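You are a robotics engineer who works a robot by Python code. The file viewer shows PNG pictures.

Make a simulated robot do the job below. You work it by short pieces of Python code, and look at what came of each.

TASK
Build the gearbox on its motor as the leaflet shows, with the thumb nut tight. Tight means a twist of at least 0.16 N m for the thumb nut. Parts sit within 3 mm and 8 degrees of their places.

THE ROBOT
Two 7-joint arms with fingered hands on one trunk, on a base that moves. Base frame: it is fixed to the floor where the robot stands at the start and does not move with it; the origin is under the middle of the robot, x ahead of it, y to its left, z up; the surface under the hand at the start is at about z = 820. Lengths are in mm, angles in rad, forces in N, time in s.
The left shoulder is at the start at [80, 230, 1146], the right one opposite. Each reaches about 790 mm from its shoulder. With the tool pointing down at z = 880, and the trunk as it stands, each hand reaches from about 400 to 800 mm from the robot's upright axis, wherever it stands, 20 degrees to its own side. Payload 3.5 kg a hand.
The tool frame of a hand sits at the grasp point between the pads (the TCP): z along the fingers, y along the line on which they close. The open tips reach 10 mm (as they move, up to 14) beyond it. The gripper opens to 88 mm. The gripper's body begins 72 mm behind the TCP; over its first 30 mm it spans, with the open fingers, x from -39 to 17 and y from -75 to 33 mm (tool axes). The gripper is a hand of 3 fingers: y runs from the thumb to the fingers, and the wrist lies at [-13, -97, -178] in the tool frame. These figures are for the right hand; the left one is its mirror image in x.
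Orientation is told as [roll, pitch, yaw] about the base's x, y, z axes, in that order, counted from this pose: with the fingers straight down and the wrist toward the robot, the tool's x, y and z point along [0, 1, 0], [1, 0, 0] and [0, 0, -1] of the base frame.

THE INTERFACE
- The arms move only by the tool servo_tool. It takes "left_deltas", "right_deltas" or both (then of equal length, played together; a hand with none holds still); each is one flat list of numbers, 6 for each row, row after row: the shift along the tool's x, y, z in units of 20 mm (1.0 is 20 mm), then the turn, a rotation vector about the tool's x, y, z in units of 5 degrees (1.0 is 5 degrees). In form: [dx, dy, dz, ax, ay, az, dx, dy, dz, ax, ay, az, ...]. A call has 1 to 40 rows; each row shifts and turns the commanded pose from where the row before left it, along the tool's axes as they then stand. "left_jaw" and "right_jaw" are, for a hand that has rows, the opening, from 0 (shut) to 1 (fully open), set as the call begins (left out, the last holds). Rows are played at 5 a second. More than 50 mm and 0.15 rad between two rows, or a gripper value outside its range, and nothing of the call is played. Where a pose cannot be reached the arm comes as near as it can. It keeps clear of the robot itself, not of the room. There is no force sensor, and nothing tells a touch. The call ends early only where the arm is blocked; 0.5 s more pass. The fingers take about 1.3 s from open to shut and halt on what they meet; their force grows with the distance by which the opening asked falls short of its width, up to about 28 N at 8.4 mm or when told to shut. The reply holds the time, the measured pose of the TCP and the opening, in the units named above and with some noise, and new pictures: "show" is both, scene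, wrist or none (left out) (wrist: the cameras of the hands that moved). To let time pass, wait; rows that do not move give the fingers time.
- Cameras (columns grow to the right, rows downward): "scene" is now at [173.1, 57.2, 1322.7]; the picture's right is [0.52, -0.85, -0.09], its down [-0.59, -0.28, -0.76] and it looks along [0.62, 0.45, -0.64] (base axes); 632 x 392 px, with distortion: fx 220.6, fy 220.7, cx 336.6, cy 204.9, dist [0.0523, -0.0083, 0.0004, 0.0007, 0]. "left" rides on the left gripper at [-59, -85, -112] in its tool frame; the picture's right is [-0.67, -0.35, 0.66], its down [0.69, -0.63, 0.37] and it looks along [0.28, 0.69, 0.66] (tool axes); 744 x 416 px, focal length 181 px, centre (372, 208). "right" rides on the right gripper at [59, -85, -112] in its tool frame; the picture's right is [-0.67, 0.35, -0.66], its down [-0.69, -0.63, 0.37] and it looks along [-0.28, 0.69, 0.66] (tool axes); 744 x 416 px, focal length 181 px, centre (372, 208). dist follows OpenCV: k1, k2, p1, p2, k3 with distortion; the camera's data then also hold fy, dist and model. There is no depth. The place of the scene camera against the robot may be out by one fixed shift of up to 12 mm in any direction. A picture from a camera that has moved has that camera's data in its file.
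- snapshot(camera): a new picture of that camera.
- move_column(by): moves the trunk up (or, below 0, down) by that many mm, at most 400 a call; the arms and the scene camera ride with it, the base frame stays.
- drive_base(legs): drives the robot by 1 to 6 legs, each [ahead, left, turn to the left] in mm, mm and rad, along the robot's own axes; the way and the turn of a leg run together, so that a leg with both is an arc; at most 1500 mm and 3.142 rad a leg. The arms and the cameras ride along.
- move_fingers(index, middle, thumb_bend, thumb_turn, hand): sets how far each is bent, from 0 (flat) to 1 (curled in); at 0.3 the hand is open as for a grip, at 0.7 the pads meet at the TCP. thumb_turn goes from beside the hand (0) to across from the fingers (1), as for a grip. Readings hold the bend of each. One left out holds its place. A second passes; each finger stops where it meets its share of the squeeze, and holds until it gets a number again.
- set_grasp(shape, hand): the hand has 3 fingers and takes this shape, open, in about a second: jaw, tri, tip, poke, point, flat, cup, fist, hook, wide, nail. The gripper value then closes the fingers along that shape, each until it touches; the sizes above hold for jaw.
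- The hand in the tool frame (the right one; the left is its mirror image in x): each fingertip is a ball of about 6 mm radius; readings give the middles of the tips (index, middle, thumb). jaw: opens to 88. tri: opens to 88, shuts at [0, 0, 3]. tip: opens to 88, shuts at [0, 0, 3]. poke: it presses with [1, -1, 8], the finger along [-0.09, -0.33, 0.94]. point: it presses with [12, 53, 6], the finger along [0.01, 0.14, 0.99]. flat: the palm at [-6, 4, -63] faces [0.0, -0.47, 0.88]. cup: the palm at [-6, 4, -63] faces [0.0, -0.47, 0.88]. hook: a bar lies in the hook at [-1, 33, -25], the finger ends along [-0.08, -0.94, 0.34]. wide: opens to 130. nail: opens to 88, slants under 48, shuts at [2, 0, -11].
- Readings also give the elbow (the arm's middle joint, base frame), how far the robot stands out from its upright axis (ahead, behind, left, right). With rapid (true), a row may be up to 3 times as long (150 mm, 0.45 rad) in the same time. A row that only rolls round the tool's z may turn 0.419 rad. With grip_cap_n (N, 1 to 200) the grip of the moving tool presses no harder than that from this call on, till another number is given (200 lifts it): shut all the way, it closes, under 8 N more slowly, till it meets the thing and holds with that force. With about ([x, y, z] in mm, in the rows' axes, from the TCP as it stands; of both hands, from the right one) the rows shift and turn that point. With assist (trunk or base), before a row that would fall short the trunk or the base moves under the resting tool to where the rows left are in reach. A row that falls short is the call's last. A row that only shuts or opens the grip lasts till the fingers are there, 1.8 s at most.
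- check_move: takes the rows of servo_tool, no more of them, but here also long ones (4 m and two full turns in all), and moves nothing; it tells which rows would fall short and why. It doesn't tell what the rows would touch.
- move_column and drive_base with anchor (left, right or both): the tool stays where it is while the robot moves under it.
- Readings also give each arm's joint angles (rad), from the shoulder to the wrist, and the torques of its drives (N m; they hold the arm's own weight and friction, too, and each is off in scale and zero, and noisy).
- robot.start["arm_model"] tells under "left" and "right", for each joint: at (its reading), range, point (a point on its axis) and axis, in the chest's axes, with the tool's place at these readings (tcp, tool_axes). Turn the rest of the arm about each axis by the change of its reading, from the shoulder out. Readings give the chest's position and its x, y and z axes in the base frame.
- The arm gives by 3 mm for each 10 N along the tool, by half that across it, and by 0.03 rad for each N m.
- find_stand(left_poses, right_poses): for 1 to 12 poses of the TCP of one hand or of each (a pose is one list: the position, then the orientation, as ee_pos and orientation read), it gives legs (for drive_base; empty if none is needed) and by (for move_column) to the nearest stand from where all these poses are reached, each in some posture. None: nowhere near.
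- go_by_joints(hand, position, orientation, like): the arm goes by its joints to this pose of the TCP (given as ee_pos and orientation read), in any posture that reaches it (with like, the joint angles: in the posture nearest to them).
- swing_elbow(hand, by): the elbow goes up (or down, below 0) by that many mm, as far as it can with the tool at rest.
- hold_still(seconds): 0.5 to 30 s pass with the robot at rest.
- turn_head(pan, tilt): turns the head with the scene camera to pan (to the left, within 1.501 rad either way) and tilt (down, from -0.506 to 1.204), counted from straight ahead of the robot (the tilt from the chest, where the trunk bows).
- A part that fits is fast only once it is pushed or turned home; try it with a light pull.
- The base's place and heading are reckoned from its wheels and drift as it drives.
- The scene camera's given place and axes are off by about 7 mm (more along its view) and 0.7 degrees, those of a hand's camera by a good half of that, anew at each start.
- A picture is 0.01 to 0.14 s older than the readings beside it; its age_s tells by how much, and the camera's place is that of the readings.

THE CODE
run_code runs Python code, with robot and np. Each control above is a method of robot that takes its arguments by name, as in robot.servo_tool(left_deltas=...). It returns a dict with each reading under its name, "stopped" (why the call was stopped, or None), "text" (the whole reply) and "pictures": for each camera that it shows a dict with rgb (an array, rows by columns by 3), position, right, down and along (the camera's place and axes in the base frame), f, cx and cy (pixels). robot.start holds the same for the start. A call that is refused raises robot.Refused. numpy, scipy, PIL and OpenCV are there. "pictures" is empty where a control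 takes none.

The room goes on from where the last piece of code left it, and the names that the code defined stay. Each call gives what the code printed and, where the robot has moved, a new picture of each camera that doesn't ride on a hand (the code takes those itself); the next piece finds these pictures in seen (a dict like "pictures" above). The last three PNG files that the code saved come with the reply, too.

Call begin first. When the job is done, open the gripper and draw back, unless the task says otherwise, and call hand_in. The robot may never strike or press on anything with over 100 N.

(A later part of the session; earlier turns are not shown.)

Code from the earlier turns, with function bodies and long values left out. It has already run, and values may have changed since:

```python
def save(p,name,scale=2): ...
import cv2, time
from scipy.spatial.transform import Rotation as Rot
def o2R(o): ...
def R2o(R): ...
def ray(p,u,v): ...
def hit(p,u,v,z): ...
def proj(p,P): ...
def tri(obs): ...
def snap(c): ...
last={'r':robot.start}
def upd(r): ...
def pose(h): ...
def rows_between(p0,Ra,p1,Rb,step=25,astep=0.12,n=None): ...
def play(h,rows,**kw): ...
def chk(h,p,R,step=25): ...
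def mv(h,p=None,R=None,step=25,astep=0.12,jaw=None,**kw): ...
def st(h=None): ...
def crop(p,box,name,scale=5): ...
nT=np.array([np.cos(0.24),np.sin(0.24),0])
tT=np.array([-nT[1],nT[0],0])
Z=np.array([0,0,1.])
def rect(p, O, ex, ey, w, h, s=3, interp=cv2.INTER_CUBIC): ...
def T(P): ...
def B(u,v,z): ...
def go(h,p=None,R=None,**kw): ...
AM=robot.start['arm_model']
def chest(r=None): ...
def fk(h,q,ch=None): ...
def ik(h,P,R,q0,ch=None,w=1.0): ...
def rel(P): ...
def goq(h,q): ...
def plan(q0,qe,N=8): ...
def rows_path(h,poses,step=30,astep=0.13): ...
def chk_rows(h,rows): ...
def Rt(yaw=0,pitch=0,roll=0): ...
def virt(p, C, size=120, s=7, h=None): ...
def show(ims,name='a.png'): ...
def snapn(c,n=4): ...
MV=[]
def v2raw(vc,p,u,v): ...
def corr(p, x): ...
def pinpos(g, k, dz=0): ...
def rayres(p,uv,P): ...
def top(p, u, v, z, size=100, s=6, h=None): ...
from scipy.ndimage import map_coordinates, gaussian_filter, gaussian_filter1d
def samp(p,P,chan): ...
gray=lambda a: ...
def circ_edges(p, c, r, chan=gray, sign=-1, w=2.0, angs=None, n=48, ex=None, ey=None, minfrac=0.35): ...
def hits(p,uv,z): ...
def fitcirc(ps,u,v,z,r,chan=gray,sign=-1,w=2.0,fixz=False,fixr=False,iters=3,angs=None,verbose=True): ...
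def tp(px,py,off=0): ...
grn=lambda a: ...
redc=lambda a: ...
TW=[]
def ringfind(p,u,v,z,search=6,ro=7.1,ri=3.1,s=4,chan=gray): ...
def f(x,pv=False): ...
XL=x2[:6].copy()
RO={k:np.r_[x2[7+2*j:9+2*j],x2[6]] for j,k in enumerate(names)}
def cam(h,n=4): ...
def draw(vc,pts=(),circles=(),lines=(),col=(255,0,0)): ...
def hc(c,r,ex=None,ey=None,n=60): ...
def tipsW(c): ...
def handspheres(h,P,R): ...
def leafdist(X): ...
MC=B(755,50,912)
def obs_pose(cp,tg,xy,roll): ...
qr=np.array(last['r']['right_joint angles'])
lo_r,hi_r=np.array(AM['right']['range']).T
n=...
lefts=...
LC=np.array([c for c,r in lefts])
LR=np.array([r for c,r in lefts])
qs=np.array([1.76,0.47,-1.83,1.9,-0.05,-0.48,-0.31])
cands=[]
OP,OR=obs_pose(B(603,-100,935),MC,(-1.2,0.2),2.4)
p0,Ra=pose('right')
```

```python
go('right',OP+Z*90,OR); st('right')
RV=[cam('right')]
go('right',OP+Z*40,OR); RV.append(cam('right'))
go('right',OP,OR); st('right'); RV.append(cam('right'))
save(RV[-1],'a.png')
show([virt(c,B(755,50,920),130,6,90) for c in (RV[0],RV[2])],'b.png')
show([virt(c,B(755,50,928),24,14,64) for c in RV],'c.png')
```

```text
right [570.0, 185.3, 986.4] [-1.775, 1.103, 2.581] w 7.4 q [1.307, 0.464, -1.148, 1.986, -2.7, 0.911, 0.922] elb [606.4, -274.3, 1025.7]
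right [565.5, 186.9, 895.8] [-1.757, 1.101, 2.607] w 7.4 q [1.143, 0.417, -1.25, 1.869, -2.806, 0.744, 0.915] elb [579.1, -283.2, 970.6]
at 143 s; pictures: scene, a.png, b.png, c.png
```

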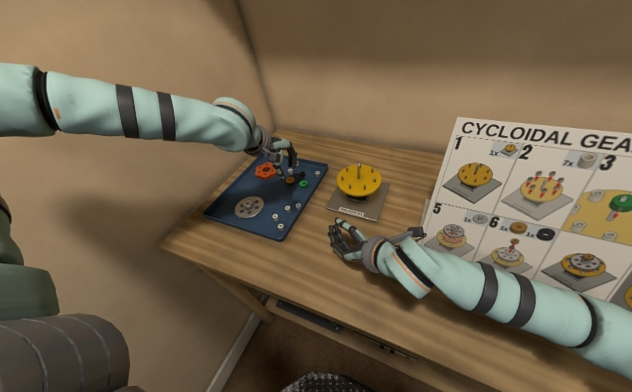

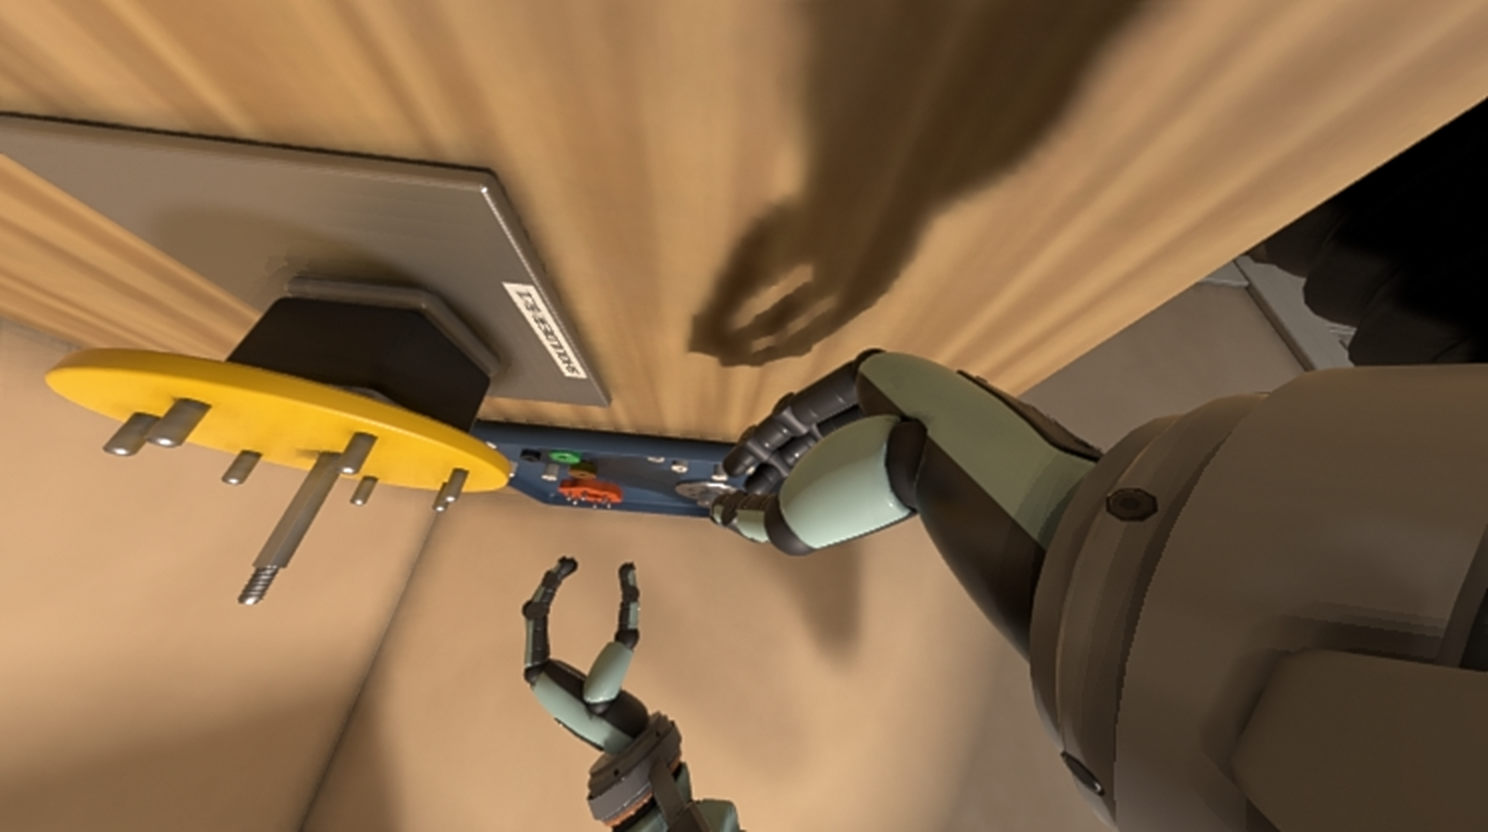

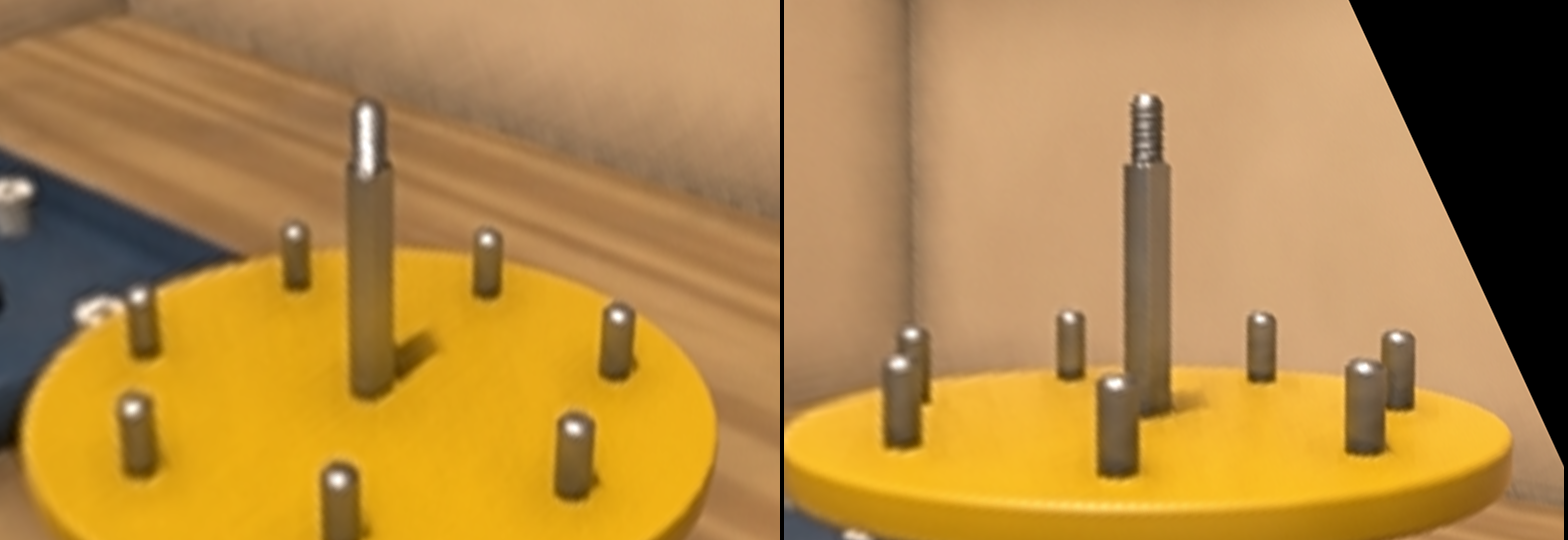

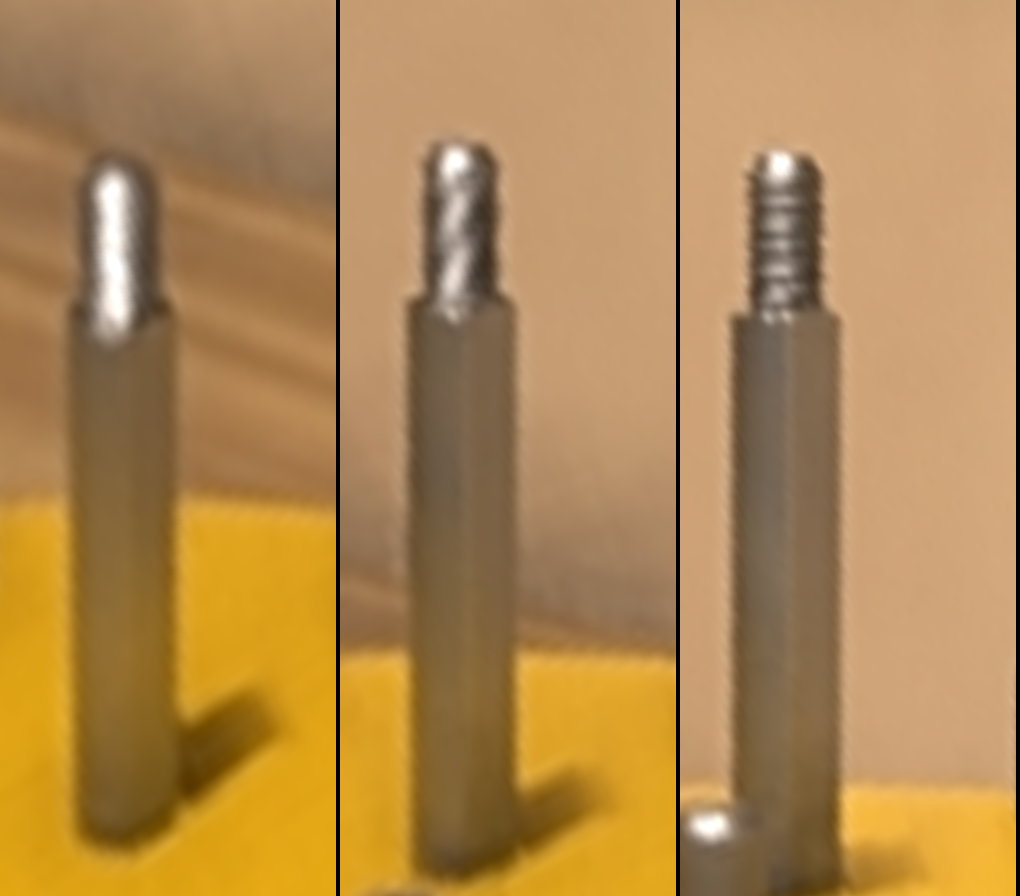

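```python
def basis(ax):
    e1=nT-ax*(nT@ax); e1/=np.linalg.norm(e1); return e1,np.cross(ax,e1)
def sil(cp,ctop,R,H,rf,n=60,ax=Z,part='both',sides=None):
    """outline points X and normals N of a rounded cylinder"""
    e1,e2=basis(ax); th=np.linspace(0,2*np.pi,n,endpoint=False)
    E=np.cos(th)[:,None]*e1+np.sin(th)[:,None]*e2; Xs=[];Ns=[]
    for sg,c0 in ((1,ctop-ax*rf),(-1,ctop-ax*(H-rf))):
        if (part=='top' and sg<0) or (part=='bottom' and sg>0) or part=='none': continue
        tc=c0+(R-rf)*E; d=tc-cp; a=(d*E).sum(1); b=(d@ax)*sg; L_=np.hypot(a,b); ph0=np.arctan2(b,a); dl=np.arccos(np.clip(-rf/L_,-1,1))
        for ph in (ph0+dl,ph0-dl):
            ph=(ph+np.pi)%(2*np.pi)-np.pi; ok=(ph>0)&(ph<np.pi/2)
            N=np.cos(ph)[:,None]*E+np.sin(ph)[:,None]*ax*sg
            Xs.append((tc+rf*N)[ok]);Ns.append(N[ok])
    if sides is not None:
        d=ctop-cp; dh=d-ax*(d@ax); D=np.linalg.norm(dh); dh/=D; lat=np.cross(dh,ax)
        for sg in (1,-1):
            N=-dh*R/D+sg*lat*np.sqrt(1-(R/D)**2)
            for h in sides: Xs.append([ctop-ax*h+R*N]);Ns.append([N])
    return np.vstack(Xs),np.vstack(Ns)
def edges(p,X,N,chan,sign,w=1.5,ming=0,img=None):
    t=np.arange(-w-.6,w+.61,0.1); P=X[:,None,:]+N[:,None,:]*t[None,:,None]
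    val,ok=samp(p,P,chan); g=gaussian_filter1d(val,2.5,axis=1,order=1)*10
    g=np.abs(g) if sign==0 else g*sign
    j=g[:,6:-6].argmax(1)+6; i=np.arange(len(X)); gm=g[i,j]
    good=ok.all(1)&(j>6)&(j<len(t)-7)&(gm>ming)
    den=g[i,j-1]-2*gm+g[i,j+1]; tt=t[j]+0.1*np.where(den<0,0.5*(g[i,j-1]-g[i,j+1])/np.minimum(den,-1e-9),0)
    return tt,good,gm
yel=lambda a:0.5*(a[...,0]+a[...,1])-1.5*a[...,2]
Rch=lambda a:a[...,0]
MG=dict(Rp=44.5,ph=0.25,hp=12.0,rp=2.75,Rd=59.5,Hd=6.0,rf=1.2,hs=41.5,ht=53.3,rs=4.0,rt=2.6)
M=B(755,52,899.5)
def pinP(k,m=None,g=MG):
    a=g['ph']+k*2*np.pi/7; return (M if m is None else m)+g['Rp']*(np.cos(a)*nT+np.sin(a)*tT)
def model_pts(c,g=MG,m=None,pins=range(7),shaft=True):
    m=M if m is None else m; cp=c['position']; out=[('plate',)+sil(cp,m,g['Rd'],g['Hd'],g['rf'],120)]
    for k in pins: out.append(('pin',)+sil(cp,pinP(k,m,g)+Z*g['hp'],g['rp'],g['hp'],1.3,10,part='top',sides=[3,5,7,9]))
    if shaft:
        out.append(('thread',)+sil(cp,m+Z*g['ht'],g['rt'],10,1.0,10,part='top',sides=[3,5,7,9]))
        out.append(('shaft',)+sil(cp,m+Z*g['hs'],g['rs'],40,0.1,10,part='none',sides=np.arange(3,38,4)))
    return out
def dots(vc,X,col=(255,0,0)):
    im=np.ascontiguousarray(vc['rgb'].copy())
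    for u,v in proj(vc,np.atleast_2d(X)): cv2.circle(im,(int(u*8),int(v*8)),8,col,-1,cv2.LINE_AA,3)
    q=dict(vc);q['rgb']=im;return q
allp=lambda mp:np.vstack([x[1] for x in mp])
# rough tie for the right views by pin tops
vc=virt(RV[0],B(755,50,920),130,6,90); vc2=virt(RV[2],B(755,50,920),130,6,90)
for v_,top_,base_ in ((vc,(367,105),(371,387)),(vc2,(1147-784,97),(1149-784,410))):
    D=np.linalg.norm(v_['position']-M); print(D,np.array(top_)-proj(v_,M+Z*53),np.array(base_)-proj(v_,M))
show([dots(vc,allp(model_pts(RV[0]))),dots(vc2,allp(model_pts(RV[2])))],'a.png')
cs=[corr(p,XL) for p in MV]
show([dots(virt(c,M,140,4),allp(model_pts(c))) for c in (cs[0],cs[1],cs[3])],'b.png')
```

```text
249.72088723910363 [-13.55  24.64] [-10.39  15.25]
218.65218627925296 [-17.84  23.36] [-15.98  19.91]
at 143 s; pictures: a.png, b.png
```

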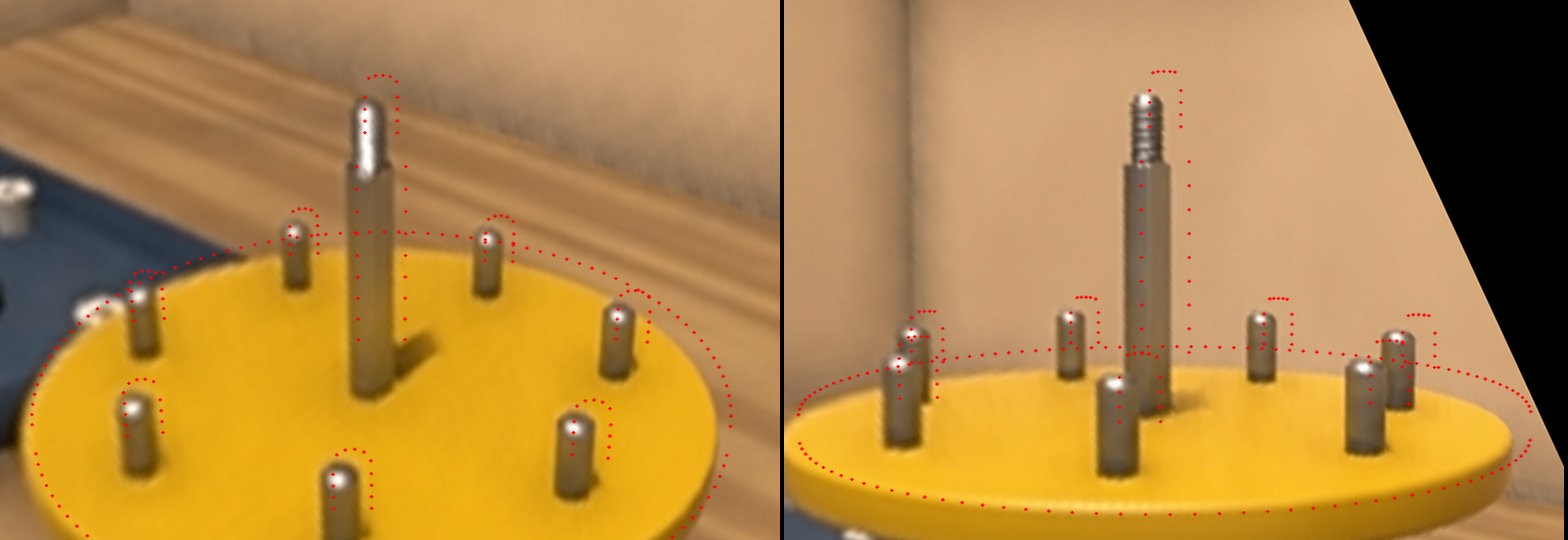

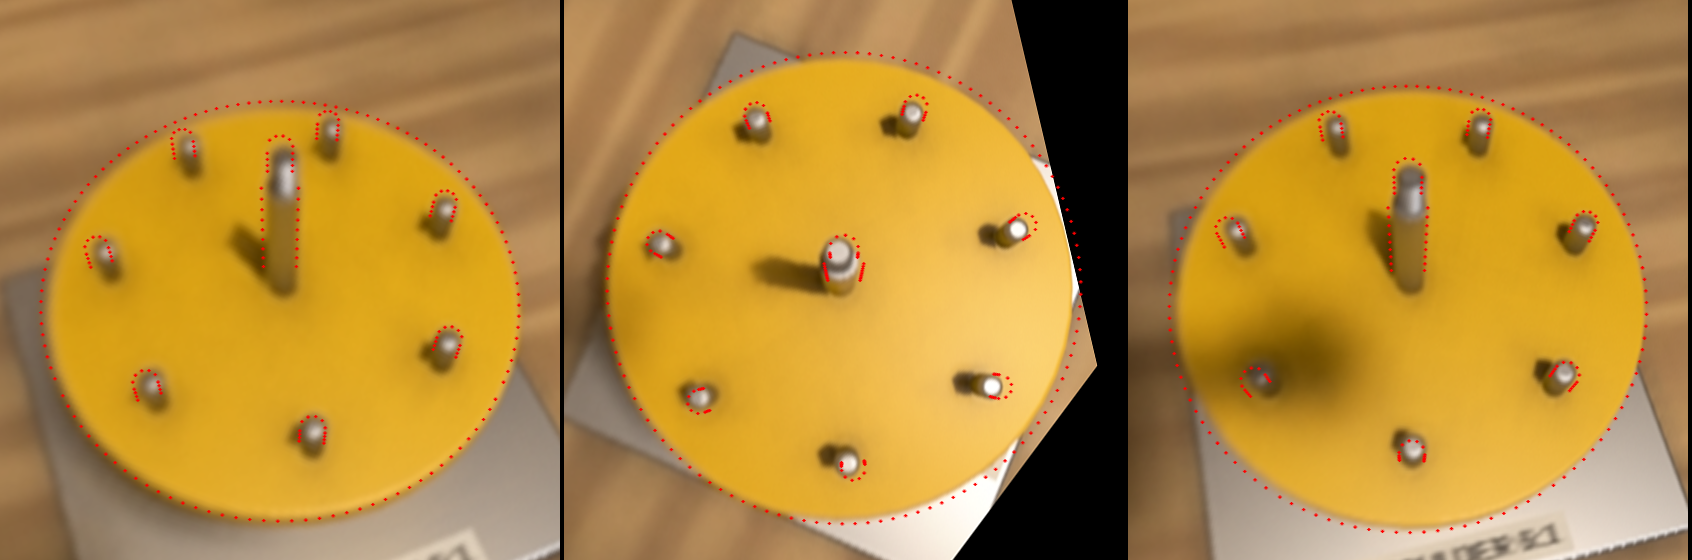

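```python
LV=[]
go('left',B(740,170,985),Rt())
for (u,v,z,yaw) in [(745,150,960,0.35),(830,135,975,0),(790,135,940,0),(765,135,950,-0.6)]:
    go('left',B(u,v,z),Rt(yaw)); upd(robot.hold_still(seconds=0.5)); LV.append(cam('left'))
go('left',B(720,200,960),Rt())
RV.append(cam('right'))
def shift(c,d=np.zeros(3),om=np.zeros(3),about=None):
    # object appears displaced by d and rotated by om about 'about': move the camera inversely
    about=M if about is None else about; Ri=Rot.from_rotvec(-np.array(om)).as_matrix(); q=dict(c)
    q['position']=about+Ri@(c['position']-about-d)
    for k in('right','down','along'): q[k]=Ri@c[k]
    return q
def feats(c,w,g=MG,pins=range(7),shaft=True):
    out=[];mp=model_pts(c,g,pins=pins,shaft=shaft); ks=[None]+list(pins)+[None,None]
    for (kind,X,N),k in zip(mp,ks):
        if kind=='plate':
            t,ok,gm=edges(c,X,N,yel,-1,w,6)
        else:
            t,ok,gm=edges(c,X,N,Rch,1,min(w,2.0),10)
        out+=[(kind,k,X[i],N[i],t[i]) for i in np.where(ok)[0]]
    return out
def irls(A,b,sc=0.2,prior=None,it=12):
    A=np.array(A);b=np.array(b);w=np.ones(len(b)); P=np.diag(prior**2) if prior is not None else 0
    for i in range(it):
        x=np.linalg.solve(A.T@(A*w[:,None])+P,A.T@(b*w)); r=b-A@x
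        s_=max(sc,np.median(np.abs(r))*1.5); w=1/(1+(r/s_)**2)**2 if i>2 else 1/(1+(r/s_)**2)
    return x,r
MG.update(Rp=43.5,Rd=58.3,hp=11.5); M=B(755,52,897)
views=[shift(c,np.zeros(3)) for c in LV]+[shift(c,-2.7*np.cross(M-c['position'],Z)/np.linalg.norm(np.cross(M-c['position'],Z))-0.7*Z) for c in RV]
isR=[0]*len(LV)+[1]*len(RV)
gk=['Rp','ph','hp','rp','Rd','Hd','ht','rs','rt']
for it,w in enumerate([4,3,2,1.5,1.2,1.0,1.0]):
    A=[];b=[];tag=[];nv=len(views)
    for i,c in enumerate(views):
        for kind,k,X,N,t in feats(c,w):
            if it<2 and kind!='plate' and not isR[i]: continue
            a=np.zeros(6*nv+len(gk)+2); a[6*i:6*i+3]=N; a[6*i+3:6*i+6]=np.cross(X-M,N); o=6*nv; nh=np.hypot(N[0],N[1])
            if kind=='plate': a[o+4]=nh; a[o+5]=max(0,-N[2])
            else:
                a[-1]=0 if isR[i] else 1
                if kind=='pin':
                    rad=(pinP(k)-M)/MG['Rp']; a[o]=N@rad; a[o+1]=N@np.cross(Z,rad)*MG['Rp']; a[o+2]=N[2]; a[o+3]=nh
                elif kind=='thread': a[o+6]=N[2]; a[o+8]=nh
                else: a[o+7]=nh
            A.append(a);b.append(t);tag.append((i,kind))
    pr=np.r_[np.concatenate([[.03]*3+([30]*3 if r_ else [600]*3) for r_ in isR]),[.1,5,.3,.3,.1,.3,.3,.3,.3],1,1]
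    x,r=irls(A,b,prior=pr)
    views=[shift(c,x[6*i:6*i+3],x[6*i+3:6*i+6]) for i,c in enumerate(views)]
    for j,k in enumerate(gk): MG[k]+=x[6*nv+j]
print({k:round(float(v),3) for k,v in MG.items()},x[-1])
for i,(c,c0) in enumerate(zip(views,LV+RV)):
    A0=np.array([c0[k] for k in('right','down','along')]).T; A1=np.array([c[k] for k in('right','down','along')]).T
    print(i,T(c['position']-c0['position']),Rot.from_matrix(A0.T@A1).as_rotvec()*57.3,{kd:round(float(np.median(np.abs([r[j] for j,t in enumerate(tag) if t==(i,kd)] or [9]))),2) for kd in('plate','pin','shaft','thread')})
show([dots(virt(c,M+Z*20,130,6,90),allp(model_pts(c))) for c in (views[4],views[7])],'a.png')
show([dots(virt(c,M,140,4),allp(model_pts(c))) for c in views[:3]],'b.png')
```

```text
{'Rp': 43.095, 'ph': 0.241, 'hp': 13.683, 'rp': 2.819, 'Rd': 58.428, 'Hd': 7.256, 'rf': 1.2, 'hs': 41.5, 'ht': 53.119, 'rs': 3.836, 'rt': 2.59} 0.02477879497171264
0 [ 0.7  0.2 -0.7] [ 0.02 -0.02  0.01] {'plate': 0.08, 'pin': 0.08, 'shaft': 0.66, 'thread': 0.19}
1 [ 0.9 -0.3 -1.1] [ 0.01 -0.02 -0.01] {'plate': 0.12, 'pin': 0.08, 'shaft': 0.09, 'thread': 0.08}
2 [ 0.3  0.2 -0.5] [ 0.02 -0.02  0.01] {'plate': 0.09, 'pin': 0.07, 'shaft': 0.33, 'thread': 0.17}
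3 [1.8 0.2 0.4] [-0.01 -0.01 -0.01] {'plate': 0.12, 'pin': 0.17, 'shaft': 0.39, 'thread': 0.35}
4 [ 2.4  1.4 -0.5] [-0.39 -0.43  0.34] {'plate': 0.2, 'pin': 0.06, 'shaft': 0.09, 'thread': 0.15}
5 [2.9 2.1 0.1] [-0.2  -0.37  0.28] {'plate': 0.13, 'pin': 0.07, 'shaft': 0.06, 'thread': 0.1}
6 [3.9 1.6 1. ] [-0.27 -0.36  0.22] {'plate': 0.09, 'pin': 0.05, 'shaft': 0.06, 'thread': 0.14}
7 [4.2 1.3 1.4] [-0.1  -0.5   0.22] {'plate': 0.15, 'pin': 0.06, 'shaft': 0.05, 'thread': 0.08}
at 153 s; pictures: scene, a.png, b.png
```

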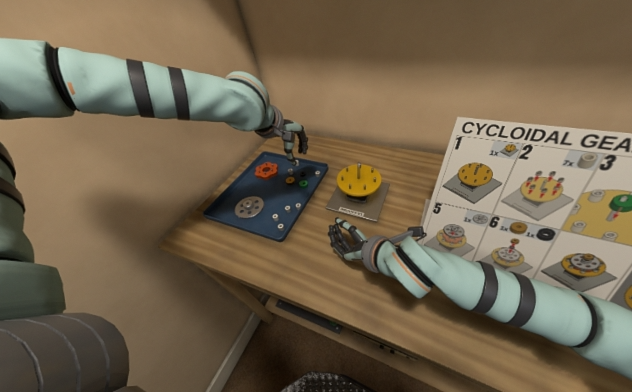

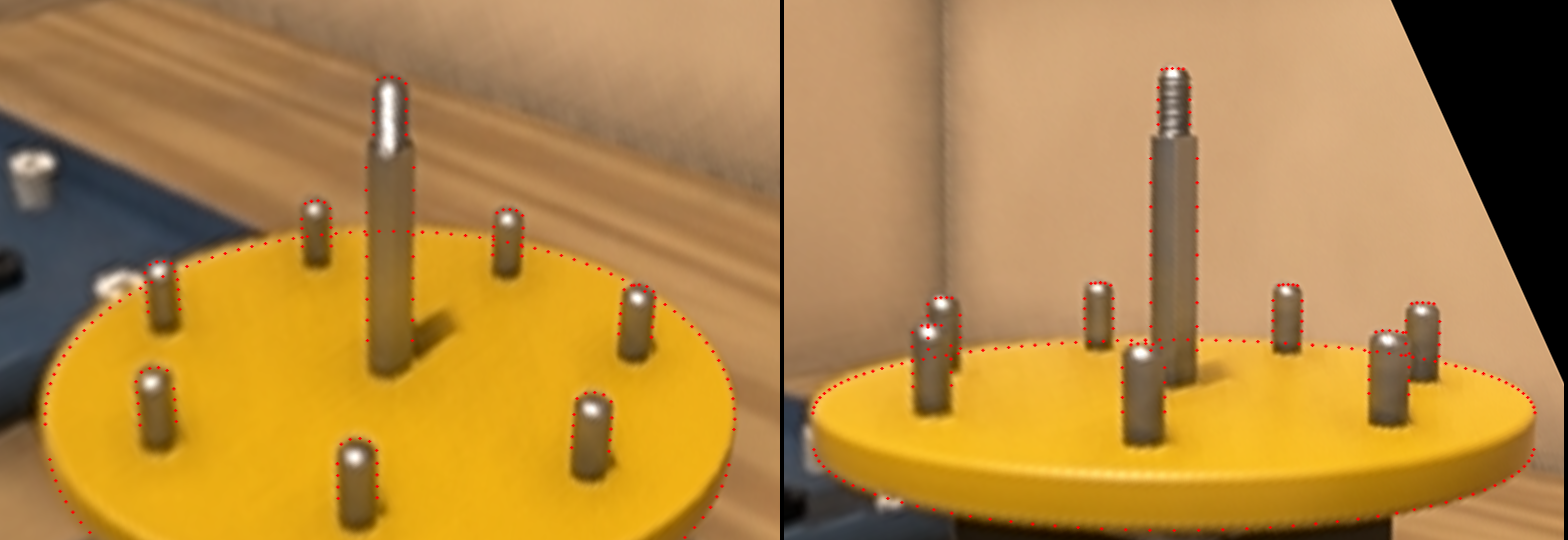

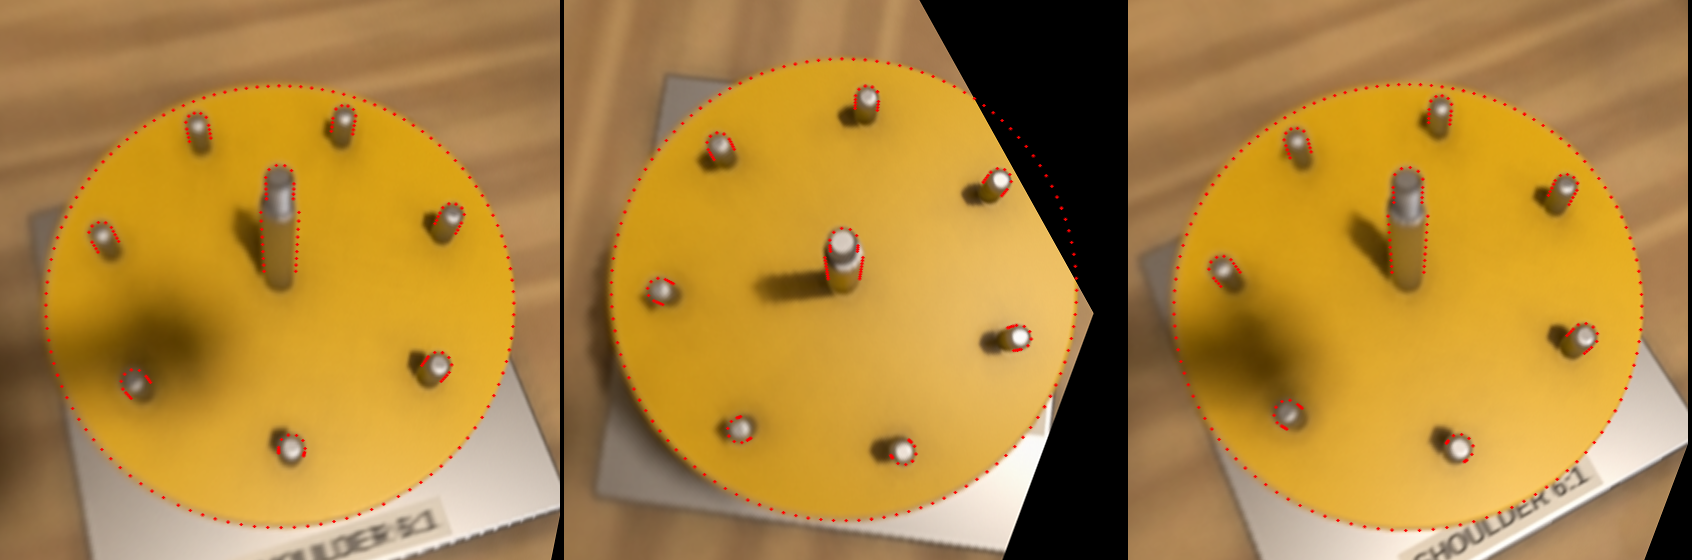

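```python
c0=RV[3]; c1=views[7]
A0=np.array([c0[k] for k in('right','down','along')]).T; A1=np.array([c1[k] for k in('right','down','along')]).T
XR=np.r_[np.radians([-0.19,-0.43,0.23]),A0.T@(c1['position']-c0['position'])]
def tie(c,pins=range(7),shaft=True,rot=None,ws=(3,1.5,1.0,1.0),verbose=False,extra=None):
    rot=(c['hand']=='right') if rot is None else rot; c0=c
    for w in ws:
        F=feats(c,w,pins=pins,shaft=shaft)
        if extra is not None: F+=extra(c,w)
        if w>2 and c['hand']=='left': F=[f_ for f_ in F if f_[0]=='plate']
        A=[np.r_[N,np.cross(X-M,N)] for _,_,X,N,t in F]; b=[f_[4] for f_ in F]
        x,r=irls(A,b,prior=np.r_[[.1]*3,[150 if rot else 3000]*3]); c=shift(c,x[:3],x[3:])
    c['off']=c['position']-c0['position']
    if verbose: print('tie',c['hand'],T(c['off']),len(F),'inl',int((np.abs(r)<.3).sum()),np.median(np.abs(r)).round(2))
    return c
def fine(h,p,R=None,tol=0.35,n=4,**kw):
    p=np.array(p,float)
    for i in range(n):
        p0,Ra=pose(h); Rg=Ra if R is None else R
        if np.linalg.norm(p-p0)<tol and np.linalg.norm(Rot.from_matrix(Ra.T@Rg).as_rotvec())<0.006: break
        play(h,rows_between(p0,Ra,p,Rg,step=8,astep=0.05)+[[0]*6],**kw)
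    return pose(h)[0]-p
upd(robot.set_grasp(shape='tri',hand='left'))
go('left',B(725,100,985),Rt(-0.79),jaw=0.23)
go('left',B(725,95,935),Rt(-0.79)); upd(robot.hold_still(seconds=0.5))
cR=tie(cam('right'),verbose=True); cL=tie(cam('left'),verbose=True)
P,R=pose('left'); P=P+cL['off']
im=rect(cR,P-R[:,1]*60+Z*100,R[:,1],-Z,120,120,8)
for k in range(0,121,10):
    cv2.line(im,(k*8,0),(k*8,959),(255,255,255) if k!=60 else (255,0,0),1); cv2.line(im,(0,k*8),(959,k*8),(255,255,255) if k!=100 else (255,0,0),1)
show([im],'a.png'); print(last['r']['left_fingertips'],last['r']['left_gripper_width'])
CW=[corr(p,XL) for p in TW]
show([draw(virt(CW[i],B(*RO[k][:2],830),30,14),lines=[hc(B(*RO[k]),7.1),hc(B(*RO[k])-Z*14,7.1)]) for i,k in((1,'r2'),(4,'r2'),(0,'r3'),(9,'r2'))],'b.png')
```

```text
tie right [ 0.   0.1 -0. ] 206 inl 163 0.1
tie left [1.  2.7 0.7] 155 inl 100 0.2
[[-7.5, 16.4, 4.1], [7.8, 16.0, 3.2], [0.2, -16.6, 3.6]] 18.6
at 158 s; pictures: scene, a.png, b.png
```

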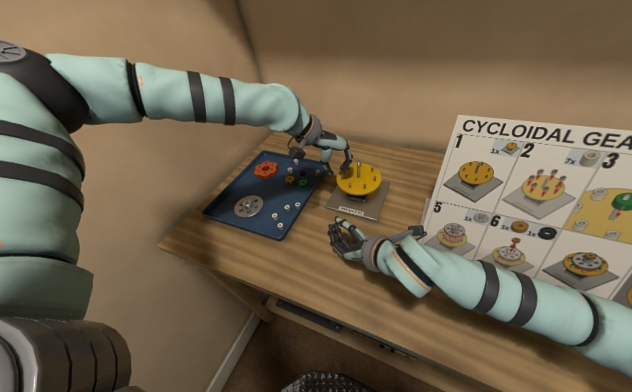

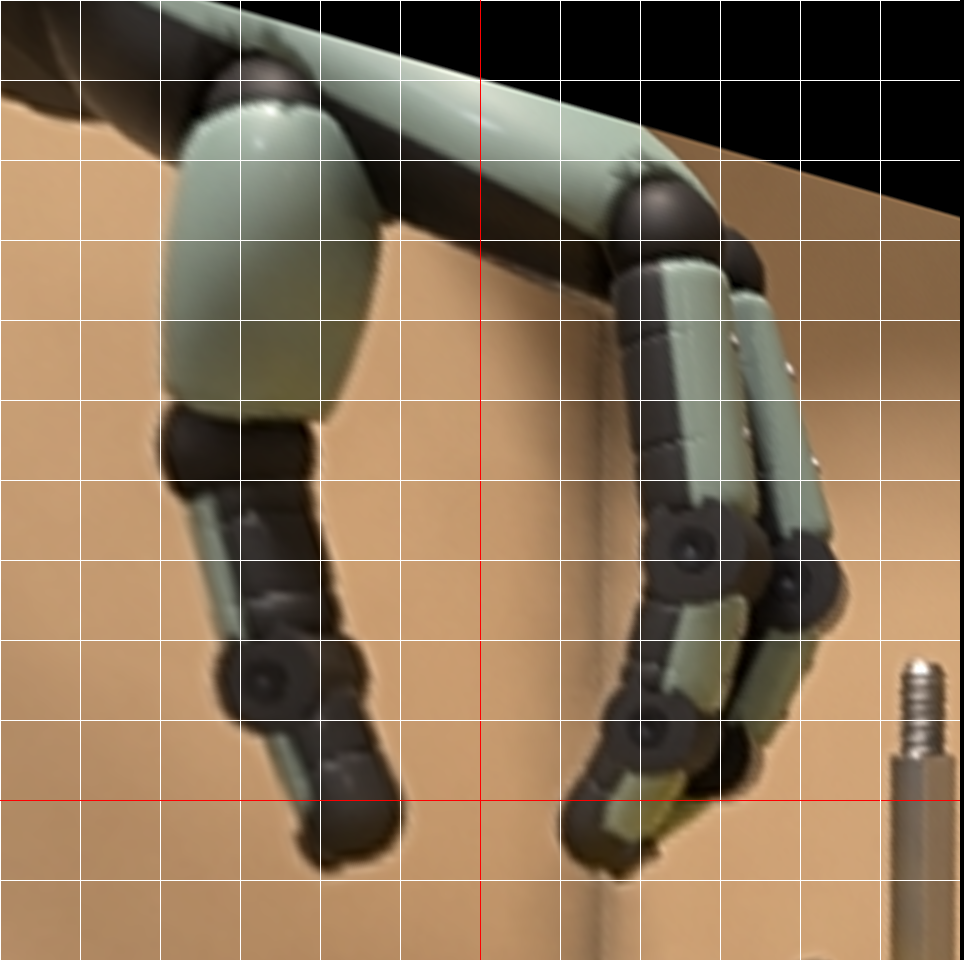

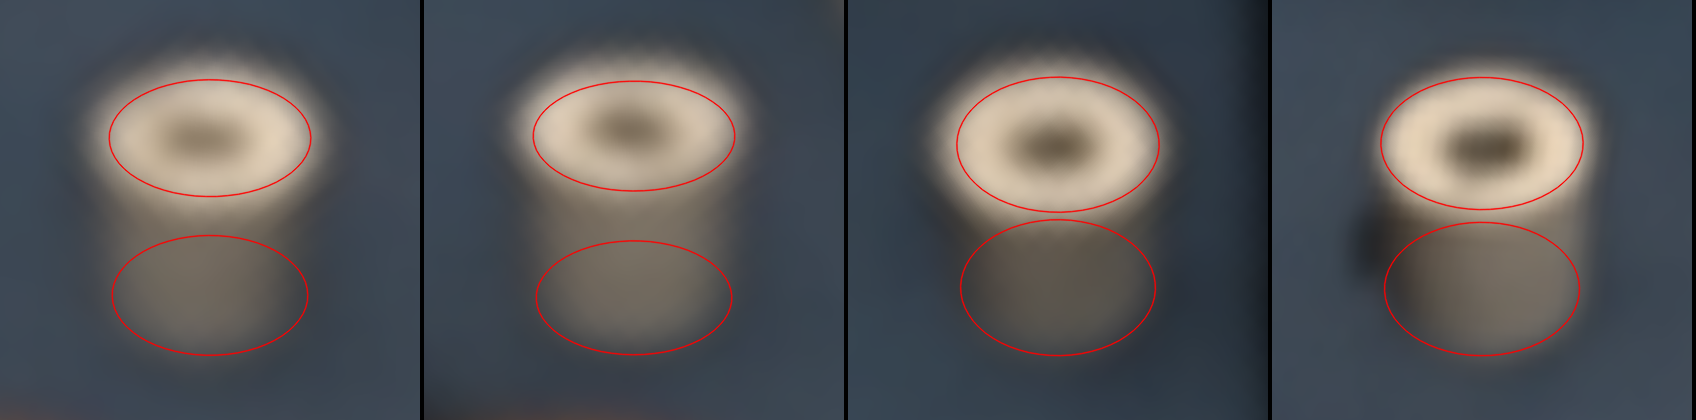

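```python
go('left',B(725,95,985),Rt(-0.5)); go('left',B(720,200,960),Rt())
def grid(im,u,v,size,s,h=None,step=10):
    h=h or size; im=np.ascontiguousarray(im.copy())
    for uu in np.arange(np.ceil((u-h/2)/step)*step,u+h/2,step):
        y=int((u+h/2-uu)*s); cv2.line(im,(0,y),(14,y),(255,255,0),1); cv2.putText(im,'%d'%uu,(16,y+4),0,0.4,(255,255,0))
    for vv in np.arange(np.ceil((v-size/2)/step)*step,v+size/2,step):
        x=int((v+size/2-vv)*s); cv2.line(im,(x,0),(x,14),(255,255,0),1); cv2.putText(im,'%d'%vv,(x-12,26),0,0.4,(255,255,0))
    return im
def gam(im,g=0.7): return (255*(im/255.)**g).astype(np.uint8)
def tg(c,u,v,z,size=70,s=8,h=None): return grid(gam(top(c,u,v,z,size,s,h)),u,v,size,s,h)
print([T(c['position']) for c in CW])
show([tg(CW[0],650,200,822.4),tg(CW[2],650,200,822.4),tg(CW[9],650,200,822.4)],'a.png')
show([tg(CW[3],830,295,822.4),tg(CW[11],830,295,822.4),tg(CW[11],805,210,822.4)],'b.png')
```

```text
[array([617.7, 200.7, 999.2]), array([635. , 134.7, 993.1]), array([694.1, 176.3, 995.8]), array([746.1, 171.9, 993.5]), array([607.7, 180.1, 973.5]), array([ 669.2,  201.4, 1024.6]), array([612.6, 170.7, 985.3]), array([ 608.4,  236.7, 1019.8]), array([590.1, 246.1, 999.3]), array([595. , 283.5, 998.6]), array([711.5, 267.9, 997.6]), array([ 769.6,  210. , 1001.2])]
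at 160 s; pictures: scene, a.png, b.png
```

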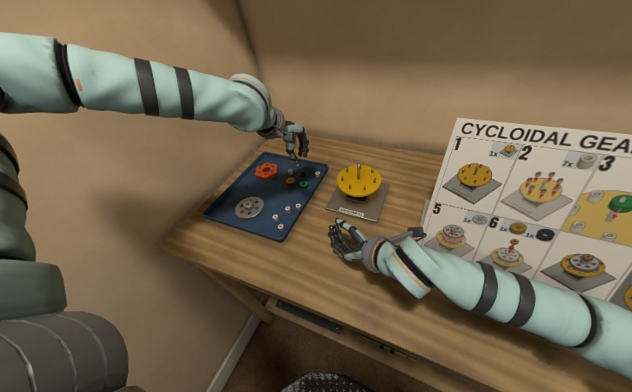

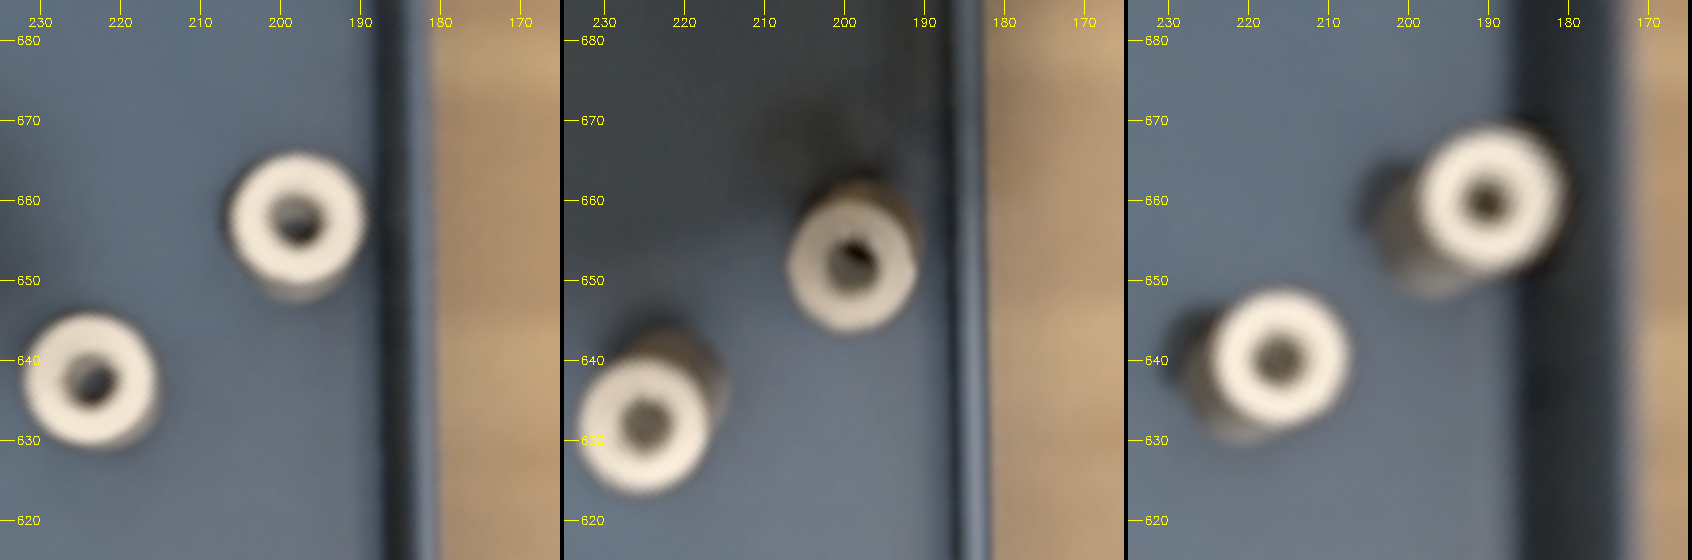

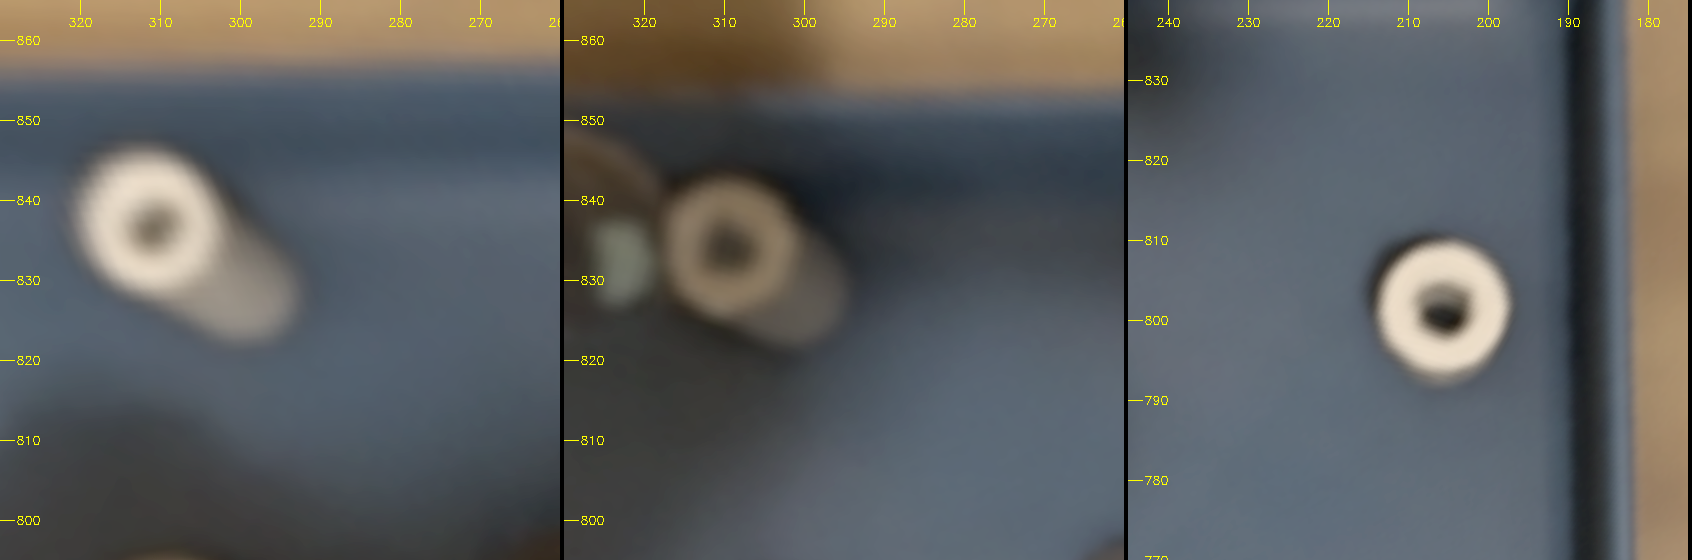

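```python
ZR=836.4
def findroller(c,u,v,z=ZR,search=6):
    u,v,mx=ringfind(c,u,v,z,search)
    x=fitcirc([c],u,v,z,3.0,sign=1,w=1.2,fixz=True,verbose=False)
    return np.array([x[0],x[1],z]),mx,x[3]
def hover_pick(k,yaw,jaw=0.3,zh=862):
    u,v,_=RO[k]; R=Rt(yaw)
    p0=T(pose('left')[0])
    go('left',B(u,v,max(900,min(p0[2],975))),R,jaw=jaw)
    go('left',B(u,v,zh),R,step=15); fine('left',B(u,v,zh),R,tol=0.7,n=2)
    c=cam('left'); x,mx,r=findroller(c,u,v); print('found',x,round(mx,2),round(r,2),'tcp',T(pose('left')[0]),'elb',T(last['r']['left_elbow']))
    return c,x
c,x=hover_pick('r7',0.0)
v1=draw(virt(c,B(*x),70,8),lines=[hc(B(*x),7.1)])
tgt=B(x[0]-0.5,x[1],835.0)
go('left',tgt+Z*12,Rt(0),step=8); print(T(fine('left',tgt+Z*12,Rt(0))))
c=cam('left'); x,mx,r=findroller(c,x[0],x[1],search=3); print(x,mx,r)
v2=draw(virt(c,B(*x),70,8),lines=[hc(B(*x),7.1)])
show([v1,v2]); print(last['r']['left_fingertips'])
```

```text
found [577.25 204.79 836.4 ] 0.83 2.92 tcp [576.3 206.3 861.8] elb [ 319.3  384.9 1214.5]
[-0.9  0.4 -0.4]
[577.04 205.16 836.4 ] 0.8205642104148865 2.8907175205884634
[[-6.7, 18.7, 4.6], [7.5, 20.6, 3.7], [-0.1, -20.2, 3.7]]
at 169 s; pictures: scene, a.png
```

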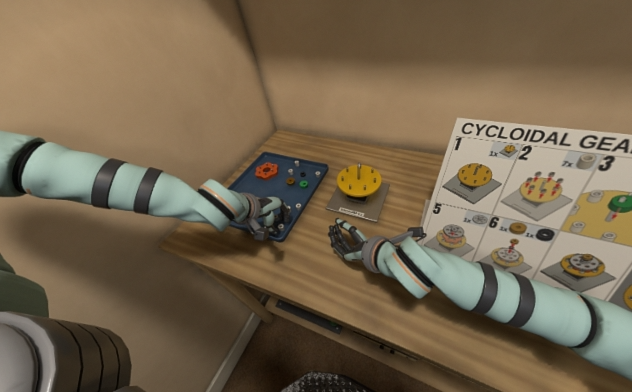

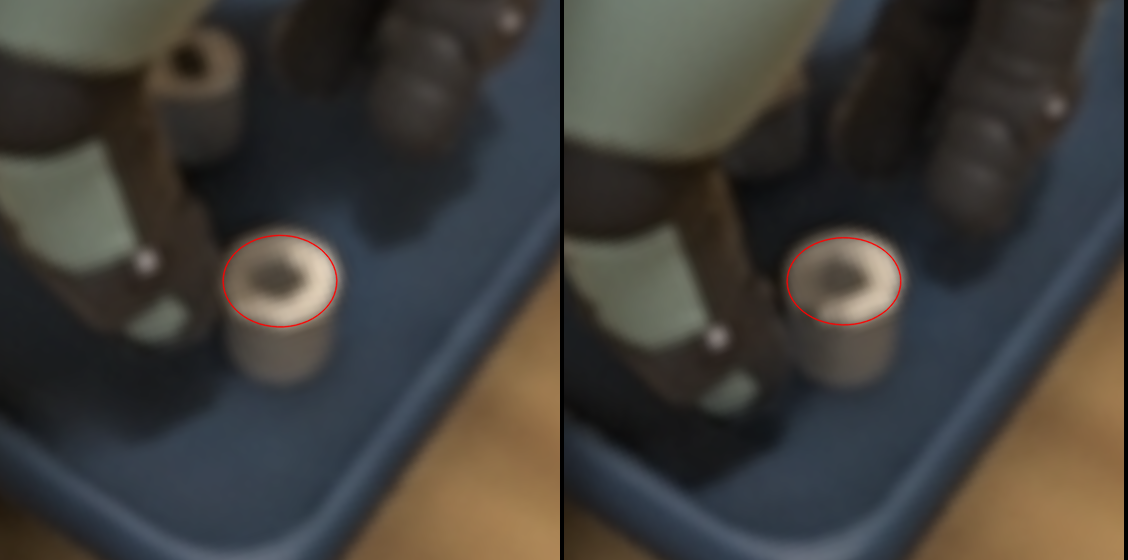

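```python
def fine(h,p,R=None,tol=0.35,n=4,verbose=False,gain=1.0,**kw):
    p=np.array(p,float)
    for i in range(n):
        p0,Ra=pose(h); Rg=Ra if R is None else R
        if verbose: print('   err',T(p0-p),Rot.from_matrix(Rg.T@Ra).as_rotvec()*57.3)
        if np.linalg.norm(p-p0)<tol and np.linalg.norm(Rot.from_matrix(Ra.T@Rg).as_rotvec())<0.008: break
        play(h,rows_between(p0,Ra,p0+(p-p0)*gain,Rg,step=8,astep=0.05)+[[0]*6],**kw)
    return pose(h)[0]-p
tgt=B(x[0]-0.5,x[1]-0.3,835.3)
print(T(fine('left',tgt,Rt(0),verbose=True,tol=0.6)))
c1=cam('left')
r=play('left',[[0]*6],left_jaw=0,grip_cap_n=8); upd(robot.hold_still(seconds=0.5))
print(last['r']['left_gripper_width'],last['r']['left_fingertips'],T(pose('left')[0]))
c2=cam('left')
mv('left',pose('left')[0]+Z*30,step=8)
print(last['r']['left_gripper_width'],last['r']['left_fingertips'],T(pose('left')[0]))
c3=cam('left')
show([virt(c,c['tcp'][0]-Z*3,60,9) for c in (c1,c2,c3)])
```

```text
err [-0.7  0.3 11.3] [-0.06 -0.17 -0.17]
   err [-1.7 -0.8  0.5] [-0.11 -0.17  0.23]
   err [ 0.2 -0.7  1.2] [ 0.29  0.06 -0.17]
   err [ 0.9  1.5 -1.9] [-0.17  0.23  0.34]
[ 0.9 -0.5  0.4]
5.9 [[-7.7, 8.1, 3.9], [6.8, 8.0, 3.4], [0.6, -10.6, 2.1]] [577.3 204.5 835.7]
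6.0 [[-7.7, 8.1, 3.9], [6.8, 8.0, 3.4], [0.6, -10.6, 2.1]] [575.4 204.4 865.5]
at 174 s; pictures: scene, a.png
```

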